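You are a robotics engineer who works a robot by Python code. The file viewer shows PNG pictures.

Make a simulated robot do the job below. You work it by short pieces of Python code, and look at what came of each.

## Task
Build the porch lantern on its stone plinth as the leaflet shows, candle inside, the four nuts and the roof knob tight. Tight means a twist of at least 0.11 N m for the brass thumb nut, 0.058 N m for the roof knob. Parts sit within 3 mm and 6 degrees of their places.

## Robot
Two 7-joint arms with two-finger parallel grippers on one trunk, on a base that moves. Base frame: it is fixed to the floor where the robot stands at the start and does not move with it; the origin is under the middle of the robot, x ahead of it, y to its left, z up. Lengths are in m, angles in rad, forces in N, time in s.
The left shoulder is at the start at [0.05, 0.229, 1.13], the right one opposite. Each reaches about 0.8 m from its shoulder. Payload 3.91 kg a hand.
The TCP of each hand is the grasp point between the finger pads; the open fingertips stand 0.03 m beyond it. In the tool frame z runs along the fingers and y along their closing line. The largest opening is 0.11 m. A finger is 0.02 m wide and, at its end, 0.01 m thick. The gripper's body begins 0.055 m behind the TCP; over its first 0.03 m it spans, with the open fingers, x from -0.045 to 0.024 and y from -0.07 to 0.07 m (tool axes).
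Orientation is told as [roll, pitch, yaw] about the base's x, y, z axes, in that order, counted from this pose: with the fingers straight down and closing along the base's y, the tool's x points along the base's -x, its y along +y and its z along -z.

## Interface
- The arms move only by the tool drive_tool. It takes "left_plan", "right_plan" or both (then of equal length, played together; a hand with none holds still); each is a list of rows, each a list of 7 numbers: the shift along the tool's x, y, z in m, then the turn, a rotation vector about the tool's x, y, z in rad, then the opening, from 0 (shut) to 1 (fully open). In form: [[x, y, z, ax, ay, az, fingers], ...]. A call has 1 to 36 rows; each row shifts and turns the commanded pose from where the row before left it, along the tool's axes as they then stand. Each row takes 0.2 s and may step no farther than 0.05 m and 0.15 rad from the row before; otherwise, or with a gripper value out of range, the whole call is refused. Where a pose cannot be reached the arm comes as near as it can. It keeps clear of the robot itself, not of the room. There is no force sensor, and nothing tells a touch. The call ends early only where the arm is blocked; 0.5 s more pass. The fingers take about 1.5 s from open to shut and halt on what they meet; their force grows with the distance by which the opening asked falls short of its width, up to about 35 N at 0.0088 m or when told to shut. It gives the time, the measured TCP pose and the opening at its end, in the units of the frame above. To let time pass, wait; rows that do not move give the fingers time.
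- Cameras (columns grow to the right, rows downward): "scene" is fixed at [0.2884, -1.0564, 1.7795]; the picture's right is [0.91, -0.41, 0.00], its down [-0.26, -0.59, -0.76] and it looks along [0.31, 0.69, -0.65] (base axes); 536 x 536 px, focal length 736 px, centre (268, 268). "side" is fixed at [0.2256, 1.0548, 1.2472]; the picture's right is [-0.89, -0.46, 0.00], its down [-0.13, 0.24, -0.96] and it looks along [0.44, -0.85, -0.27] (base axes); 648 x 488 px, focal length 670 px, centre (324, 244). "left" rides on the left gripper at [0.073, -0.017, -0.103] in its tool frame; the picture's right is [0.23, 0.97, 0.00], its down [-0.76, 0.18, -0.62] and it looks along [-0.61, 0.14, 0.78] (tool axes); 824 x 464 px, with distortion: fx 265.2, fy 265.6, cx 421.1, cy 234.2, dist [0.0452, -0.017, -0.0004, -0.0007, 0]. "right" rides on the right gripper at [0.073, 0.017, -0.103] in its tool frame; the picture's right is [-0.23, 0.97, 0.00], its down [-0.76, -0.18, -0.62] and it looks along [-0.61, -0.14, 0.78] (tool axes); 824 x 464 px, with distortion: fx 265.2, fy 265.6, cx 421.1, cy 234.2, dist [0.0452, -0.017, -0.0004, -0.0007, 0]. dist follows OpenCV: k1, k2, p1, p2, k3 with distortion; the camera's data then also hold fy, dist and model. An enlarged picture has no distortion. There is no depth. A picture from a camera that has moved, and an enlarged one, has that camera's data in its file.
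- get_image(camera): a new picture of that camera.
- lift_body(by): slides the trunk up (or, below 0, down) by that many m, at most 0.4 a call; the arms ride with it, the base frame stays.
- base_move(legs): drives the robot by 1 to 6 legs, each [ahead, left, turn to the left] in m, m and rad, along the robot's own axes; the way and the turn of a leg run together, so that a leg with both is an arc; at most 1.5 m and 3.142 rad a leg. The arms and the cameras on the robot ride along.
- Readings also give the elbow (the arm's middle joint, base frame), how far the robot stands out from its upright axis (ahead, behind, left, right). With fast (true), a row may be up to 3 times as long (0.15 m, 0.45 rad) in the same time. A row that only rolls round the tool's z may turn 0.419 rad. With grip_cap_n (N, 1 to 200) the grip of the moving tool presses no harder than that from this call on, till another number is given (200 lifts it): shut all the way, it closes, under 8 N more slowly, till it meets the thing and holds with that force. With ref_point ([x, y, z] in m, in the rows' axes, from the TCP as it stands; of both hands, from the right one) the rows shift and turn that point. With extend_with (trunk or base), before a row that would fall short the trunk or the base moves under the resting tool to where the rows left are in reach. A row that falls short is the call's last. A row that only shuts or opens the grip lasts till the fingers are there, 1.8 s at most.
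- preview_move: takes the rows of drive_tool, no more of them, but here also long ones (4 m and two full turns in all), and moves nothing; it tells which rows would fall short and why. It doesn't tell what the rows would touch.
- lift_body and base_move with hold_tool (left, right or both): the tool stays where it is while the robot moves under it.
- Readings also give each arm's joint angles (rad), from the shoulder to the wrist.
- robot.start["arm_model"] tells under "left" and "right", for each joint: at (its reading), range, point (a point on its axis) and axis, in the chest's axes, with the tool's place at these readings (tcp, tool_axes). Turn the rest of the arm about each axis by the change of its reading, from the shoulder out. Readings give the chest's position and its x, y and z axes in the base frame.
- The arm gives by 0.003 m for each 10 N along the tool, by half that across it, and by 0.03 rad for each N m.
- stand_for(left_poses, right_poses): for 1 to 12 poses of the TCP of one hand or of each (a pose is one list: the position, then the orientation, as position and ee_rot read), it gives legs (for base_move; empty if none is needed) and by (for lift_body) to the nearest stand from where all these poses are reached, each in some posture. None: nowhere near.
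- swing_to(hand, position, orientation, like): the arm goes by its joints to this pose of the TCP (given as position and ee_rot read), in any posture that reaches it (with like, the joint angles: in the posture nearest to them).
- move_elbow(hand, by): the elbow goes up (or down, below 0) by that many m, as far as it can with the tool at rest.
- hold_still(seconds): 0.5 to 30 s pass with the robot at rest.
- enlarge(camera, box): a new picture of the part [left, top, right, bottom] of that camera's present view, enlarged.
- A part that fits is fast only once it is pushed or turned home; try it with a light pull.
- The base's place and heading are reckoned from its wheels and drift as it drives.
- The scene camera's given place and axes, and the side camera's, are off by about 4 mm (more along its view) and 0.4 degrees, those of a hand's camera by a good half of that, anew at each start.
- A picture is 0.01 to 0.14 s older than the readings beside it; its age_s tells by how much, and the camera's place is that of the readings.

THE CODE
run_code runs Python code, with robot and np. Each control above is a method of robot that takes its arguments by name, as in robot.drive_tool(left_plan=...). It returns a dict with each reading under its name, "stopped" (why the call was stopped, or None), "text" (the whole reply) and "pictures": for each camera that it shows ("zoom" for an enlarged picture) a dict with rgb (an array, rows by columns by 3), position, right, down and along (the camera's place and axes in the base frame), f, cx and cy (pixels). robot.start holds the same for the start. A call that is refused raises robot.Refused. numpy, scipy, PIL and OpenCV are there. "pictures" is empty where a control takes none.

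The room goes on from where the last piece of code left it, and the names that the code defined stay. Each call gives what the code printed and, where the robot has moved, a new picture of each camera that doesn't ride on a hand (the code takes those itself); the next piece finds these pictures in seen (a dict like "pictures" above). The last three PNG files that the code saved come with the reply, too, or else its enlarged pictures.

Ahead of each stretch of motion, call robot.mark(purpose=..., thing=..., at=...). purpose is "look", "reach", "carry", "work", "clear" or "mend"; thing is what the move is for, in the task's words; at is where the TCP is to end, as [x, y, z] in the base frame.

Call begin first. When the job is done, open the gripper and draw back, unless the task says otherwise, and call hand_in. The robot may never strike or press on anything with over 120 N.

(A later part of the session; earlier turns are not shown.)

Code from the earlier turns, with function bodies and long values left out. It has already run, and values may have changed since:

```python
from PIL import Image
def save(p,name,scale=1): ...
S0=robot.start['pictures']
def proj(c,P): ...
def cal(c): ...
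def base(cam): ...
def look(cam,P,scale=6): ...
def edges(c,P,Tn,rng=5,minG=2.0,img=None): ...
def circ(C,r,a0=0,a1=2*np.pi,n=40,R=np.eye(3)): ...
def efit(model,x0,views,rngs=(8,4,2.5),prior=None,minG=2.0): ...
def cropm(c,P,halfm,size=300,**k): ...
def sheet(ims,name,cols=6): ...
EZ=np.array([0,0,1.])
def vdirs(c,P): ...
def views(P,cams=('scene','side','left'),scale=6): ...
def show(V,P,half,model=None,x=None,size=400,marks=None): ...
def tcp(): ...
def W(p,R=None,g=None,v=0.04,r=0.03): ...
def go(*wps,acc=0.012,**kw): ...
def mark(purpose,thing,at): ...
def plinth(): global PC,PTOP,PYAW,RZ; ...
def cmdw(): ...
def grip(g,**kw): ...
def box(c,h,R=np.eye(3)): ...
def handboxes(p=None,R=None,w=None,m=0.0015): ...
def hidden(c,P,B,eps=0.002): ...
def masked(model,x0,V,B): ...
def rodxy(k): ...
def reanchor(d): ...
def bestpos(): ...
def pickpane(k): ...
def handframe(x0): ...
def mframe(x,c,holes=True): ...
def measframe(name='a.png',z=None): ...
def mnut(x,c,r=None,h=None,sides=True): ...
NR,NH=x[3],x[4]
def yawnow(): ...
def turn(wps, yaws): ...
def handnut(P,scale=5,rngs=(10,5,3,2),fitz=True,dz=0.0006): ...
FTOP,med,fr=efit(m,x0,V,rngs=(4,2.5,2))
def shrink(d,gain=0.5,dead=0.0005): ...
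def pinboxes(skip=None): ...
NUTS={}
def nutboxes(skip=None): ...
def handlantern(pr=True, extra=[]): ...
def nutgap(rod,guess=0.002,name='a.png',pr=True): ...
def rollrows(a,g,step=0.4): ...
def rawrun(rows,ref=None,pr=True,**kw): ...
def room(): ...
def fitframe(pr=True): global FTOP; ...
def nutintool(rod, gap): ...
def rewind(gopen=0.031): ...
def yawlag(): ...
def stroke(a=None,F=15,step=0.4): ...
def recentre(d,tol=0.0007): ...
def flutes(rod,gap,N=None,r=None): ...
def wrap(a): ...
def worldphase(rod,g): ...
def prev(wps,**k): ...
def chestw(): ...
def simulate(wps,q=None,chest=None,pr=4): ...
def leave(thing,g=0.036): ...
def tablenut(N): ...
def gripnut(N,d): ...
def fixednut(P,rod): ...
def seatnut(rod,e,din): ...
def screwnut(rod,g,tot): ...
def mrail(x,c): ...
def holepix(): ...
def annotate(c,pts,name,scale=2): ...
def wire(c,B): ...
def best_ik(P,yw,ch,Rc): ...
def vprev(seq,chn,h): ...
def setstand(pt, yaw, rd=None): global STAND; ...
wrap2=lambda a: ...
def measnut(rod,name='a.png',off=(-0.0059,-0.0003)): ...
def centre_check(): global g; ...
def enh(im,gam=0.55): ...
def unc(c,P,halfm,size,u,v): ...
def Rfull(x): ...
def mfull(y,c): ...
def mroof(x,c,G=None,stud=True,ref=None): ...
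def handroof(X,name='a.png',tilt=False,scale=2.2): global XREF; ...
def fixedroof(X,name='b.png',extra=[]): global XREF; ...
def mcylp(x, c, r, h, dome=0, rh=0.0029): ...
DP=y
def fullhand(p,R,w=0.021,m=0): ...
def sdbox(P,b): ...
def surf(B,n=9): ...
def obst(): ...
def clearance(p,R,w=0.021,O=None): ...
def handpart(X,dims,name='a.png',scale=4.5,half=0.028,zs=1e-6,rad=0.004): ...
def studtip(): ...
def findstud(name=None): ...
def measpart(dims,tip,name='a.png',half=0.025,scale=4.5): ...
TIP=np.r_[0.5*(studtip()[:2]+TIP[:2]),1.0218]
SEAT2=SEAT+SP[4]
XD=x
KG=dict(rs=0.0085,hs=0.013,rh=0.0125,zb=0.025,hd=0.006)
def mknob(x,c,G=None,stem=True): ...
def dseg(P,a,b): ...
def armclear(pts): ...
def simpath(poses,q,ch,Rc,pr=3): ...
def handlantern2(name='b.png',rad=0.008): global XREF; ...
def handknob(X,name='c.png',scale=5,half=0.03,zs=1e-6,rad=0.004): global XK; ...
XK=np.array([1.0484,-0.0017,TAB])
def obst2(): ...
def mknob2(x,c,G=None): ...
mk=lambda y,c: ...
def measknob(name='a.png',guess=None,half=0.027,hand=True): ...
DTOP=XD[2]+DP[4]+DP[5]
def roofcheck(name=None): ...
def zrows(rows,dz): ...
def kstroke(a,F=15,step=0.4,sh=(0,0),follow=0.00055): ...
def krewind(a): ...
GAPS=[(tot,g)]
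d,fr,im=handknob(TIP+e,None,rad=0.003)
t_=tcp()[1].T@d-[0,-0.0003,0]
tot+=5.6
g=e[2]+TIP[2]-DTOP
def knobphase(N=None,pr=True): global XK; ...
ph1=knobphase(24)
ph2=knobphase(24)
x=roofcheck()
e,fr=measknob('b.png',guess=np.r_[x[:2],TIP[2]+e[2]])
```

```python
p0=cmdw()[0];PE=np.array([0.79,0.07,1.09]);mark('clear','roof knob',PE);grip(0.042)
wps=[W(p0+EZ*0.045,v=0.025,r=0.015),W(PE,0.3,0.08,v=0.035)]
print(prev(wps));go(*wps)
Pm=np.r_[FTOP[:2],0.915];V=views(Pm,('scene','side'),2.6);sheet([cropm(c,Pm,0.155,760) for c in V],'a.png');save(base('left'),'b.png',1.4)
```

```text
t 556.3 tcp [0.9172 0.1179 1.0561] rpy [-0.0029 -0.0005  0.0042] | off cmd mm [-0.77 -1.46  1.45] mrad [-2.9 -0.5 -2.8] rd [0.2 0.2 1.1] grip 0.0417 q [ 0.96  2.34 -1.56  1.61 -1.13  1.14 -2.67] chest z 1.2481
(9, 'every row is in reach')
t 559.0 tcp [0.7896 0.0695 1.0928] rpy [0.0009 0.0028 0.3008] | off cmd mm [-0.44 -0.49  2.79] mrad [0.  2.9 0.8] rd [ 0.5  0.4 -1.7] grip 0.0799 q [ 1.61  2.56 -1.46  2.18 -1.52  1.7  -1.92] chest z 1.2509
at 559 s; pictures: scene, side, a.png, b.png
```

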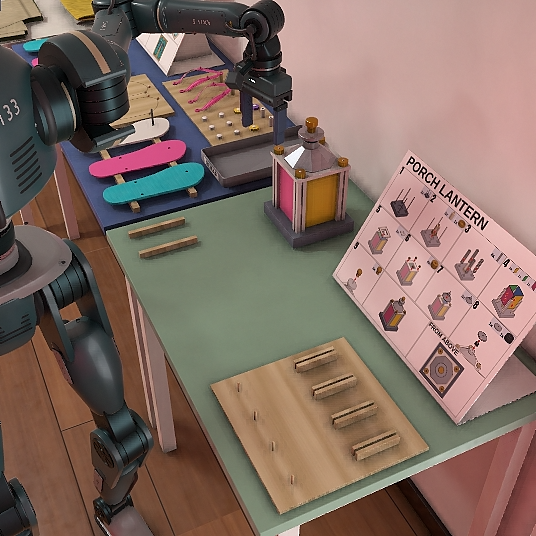

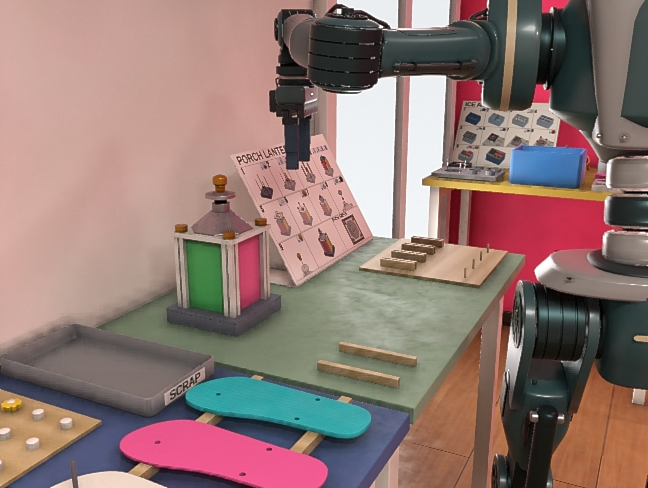

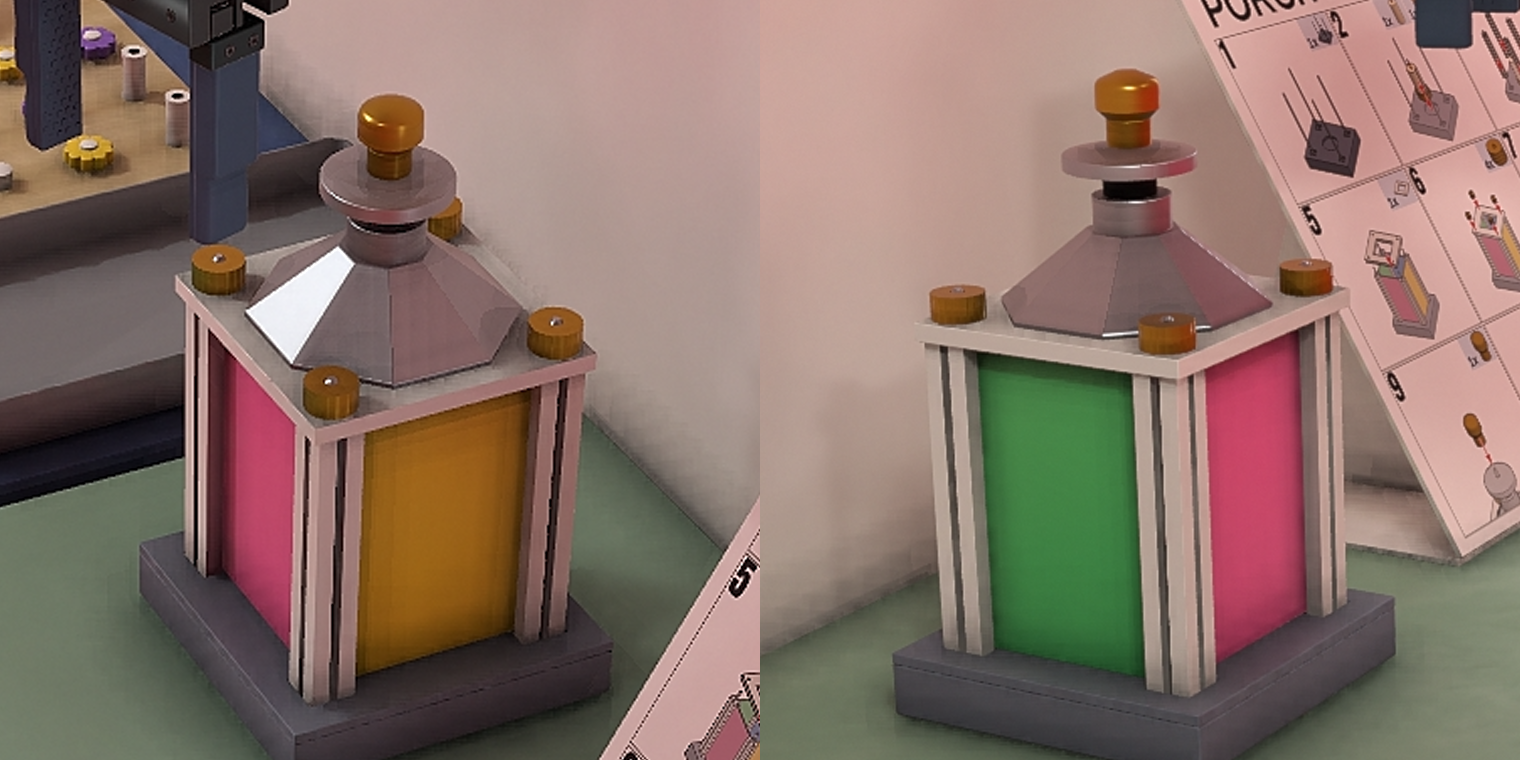

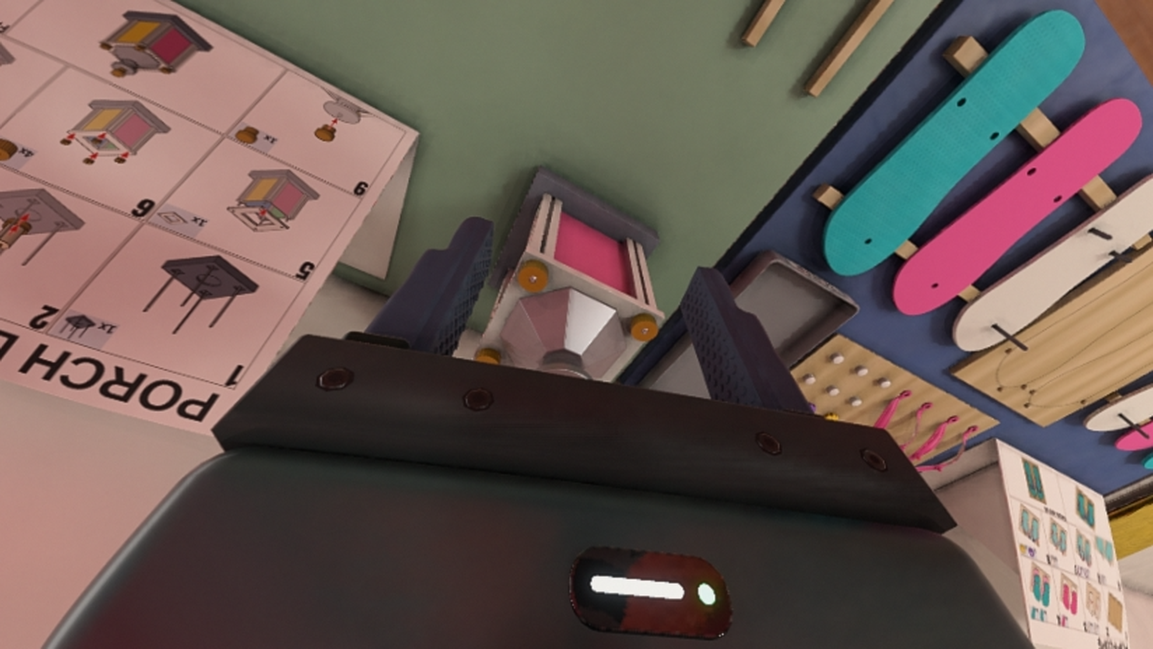

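```python
x=roofcheck();XRf=x
for k in NUTS: print(k,end=' ');nutgap(k,0.0001,name=None)
e,fr=measknob(None,guess=np.r_[x[:2],TIP[2]-0.009])
V=views(TIP-EZ*0.012,('scene','side'));B=[box(np.r_[TIP[:2],DTOP+0.015],[.0125,.0125,.015])]
m=masked(lambda x,c:mcylp(x,c,*DP[3:]),XD,V,B);xd,med,fr=efit(m,XD,V,rngs=(4,3,2));print('disc from axis',((xd-np.r_[x[:2],TIP[2]+SEAT2])*1000).round(2),round(med,2),round(fr,2))
sheet([cropm(c,TIP-EZ*0.008,0.04,600) for c in V],'c.png')
for n,cam in(('a.png','scene'),('b.png','side')):
    a=S0[cam]['rgb'].astype(np.uint8);b=robot.get_image(camera=cam)['pictures'][cam]['rgb'].astype(np.uint8);Image.fromarray(np.hstack([a,b])).save(n)
```

```text
fixed roof [ 0.9188  0.1182  0.9398  0.0004  0.001  -0.0023] 0.22 0.89
roof off [ 0.19 -0.04 -6.88] turn deg -1.07
rodC gap mm 0.19 xy [-0.01  0.06] 0.17 0.95
rodD gap mm 0.42 xy [-0.16 -0.43] 0.19 0.88
rodA gap mm 0.22 xy [0.17 0.06] 0.18 0.89
rodB gap mm 0.19 xy [ 0.22 -0.04] 0.19 0.88
foot-tip by fixed [ 0.54  0.31 -9.26] tilt [0.009 0.007] 0.88 by cmd [-123.22  -46.88   27.98] gap to disc -0.28
disc from axis [-0.18  0.27 -0.25] 0.39 0.84
at 559 s; pictures: c.png, a.png, b.png
```

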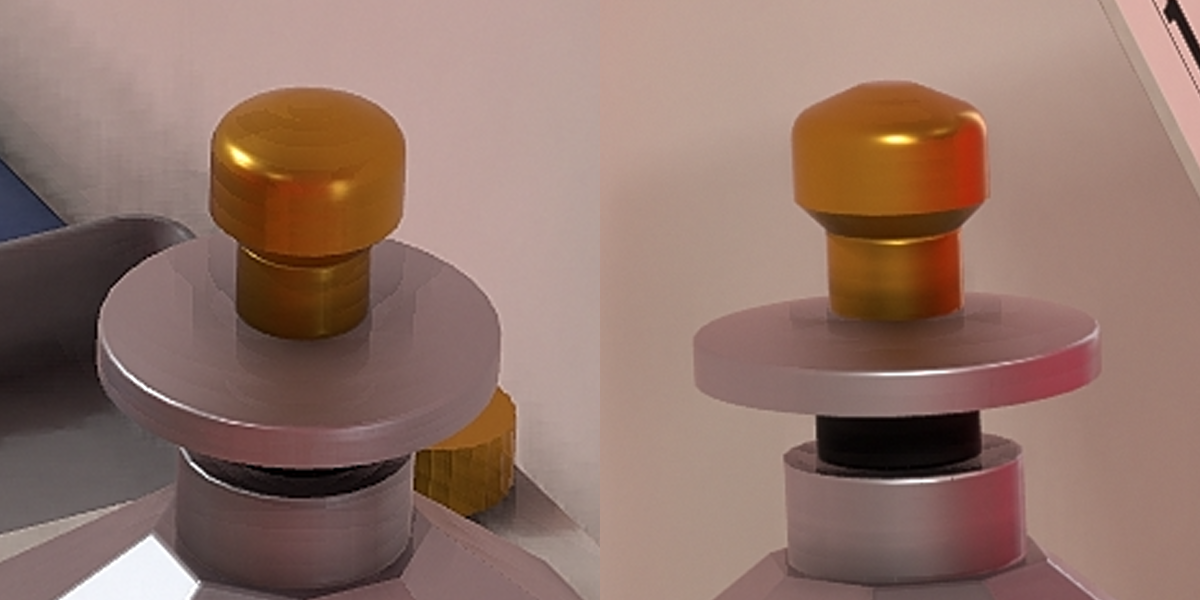

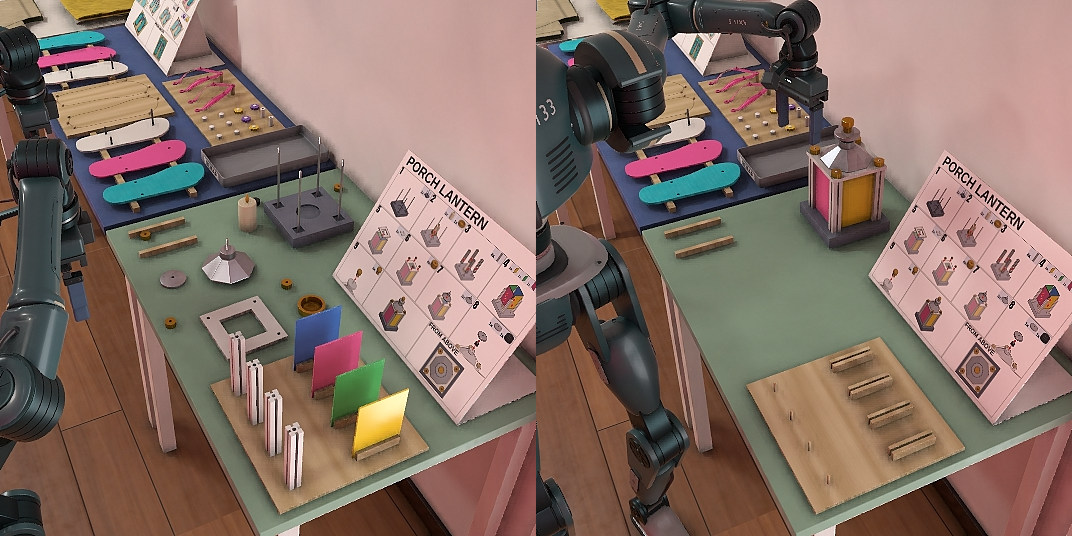

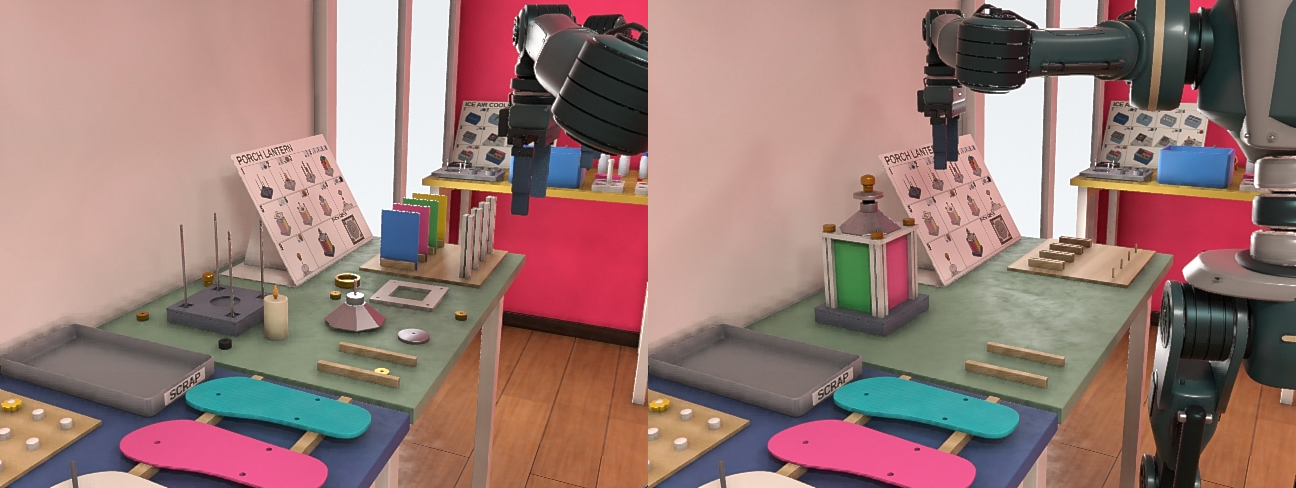

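```python
ims=[]
for k in('rodC','rodA','rodD'):
    P=np.r_[rodxy(k),FTOP[2]+NH+0.0002];V=views(P-EZ*0.005,('scene',));m=masked(mnut,P,V,[box(np.r_[rodxy(k),RZ],[.002,.002,.002])])
    x,med,fr=efit(m,P,V,rngs=(3,2),prior=[1e-6,1e-6,1]);print(k,'gap',round((x[2]-NH-FTOP[2])*1000,2),round(med,2),round(fr,2));ims+=show(V,P-EZ*0.005,0.02,m,x,400)
sheet(ims,'a.png')
```

```text
rodC gap 0.23 0.21 0.92
rodA gap 0.25 0.15 0.96
rodD gap 0.14 0.13 0.96
at 559 s; pictures: a.png
```

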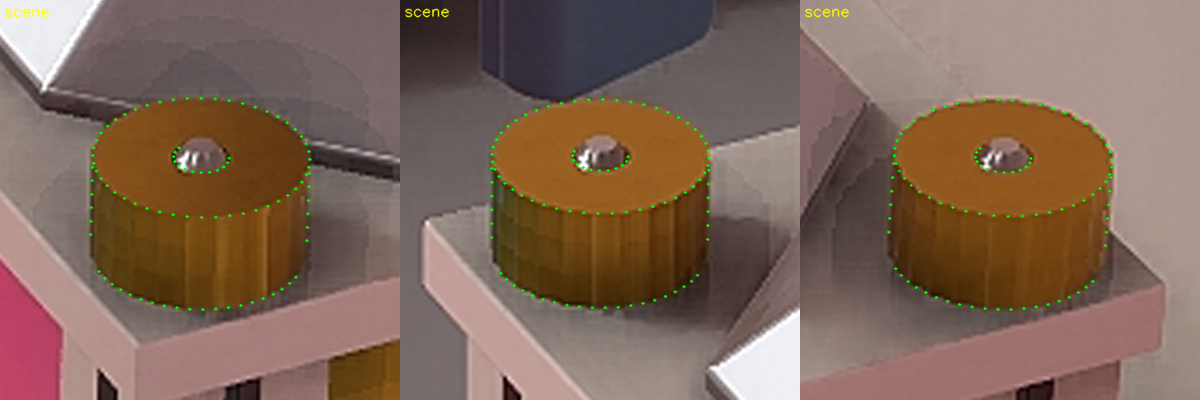

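Request:
hand_in()

```text
Handed in.
```

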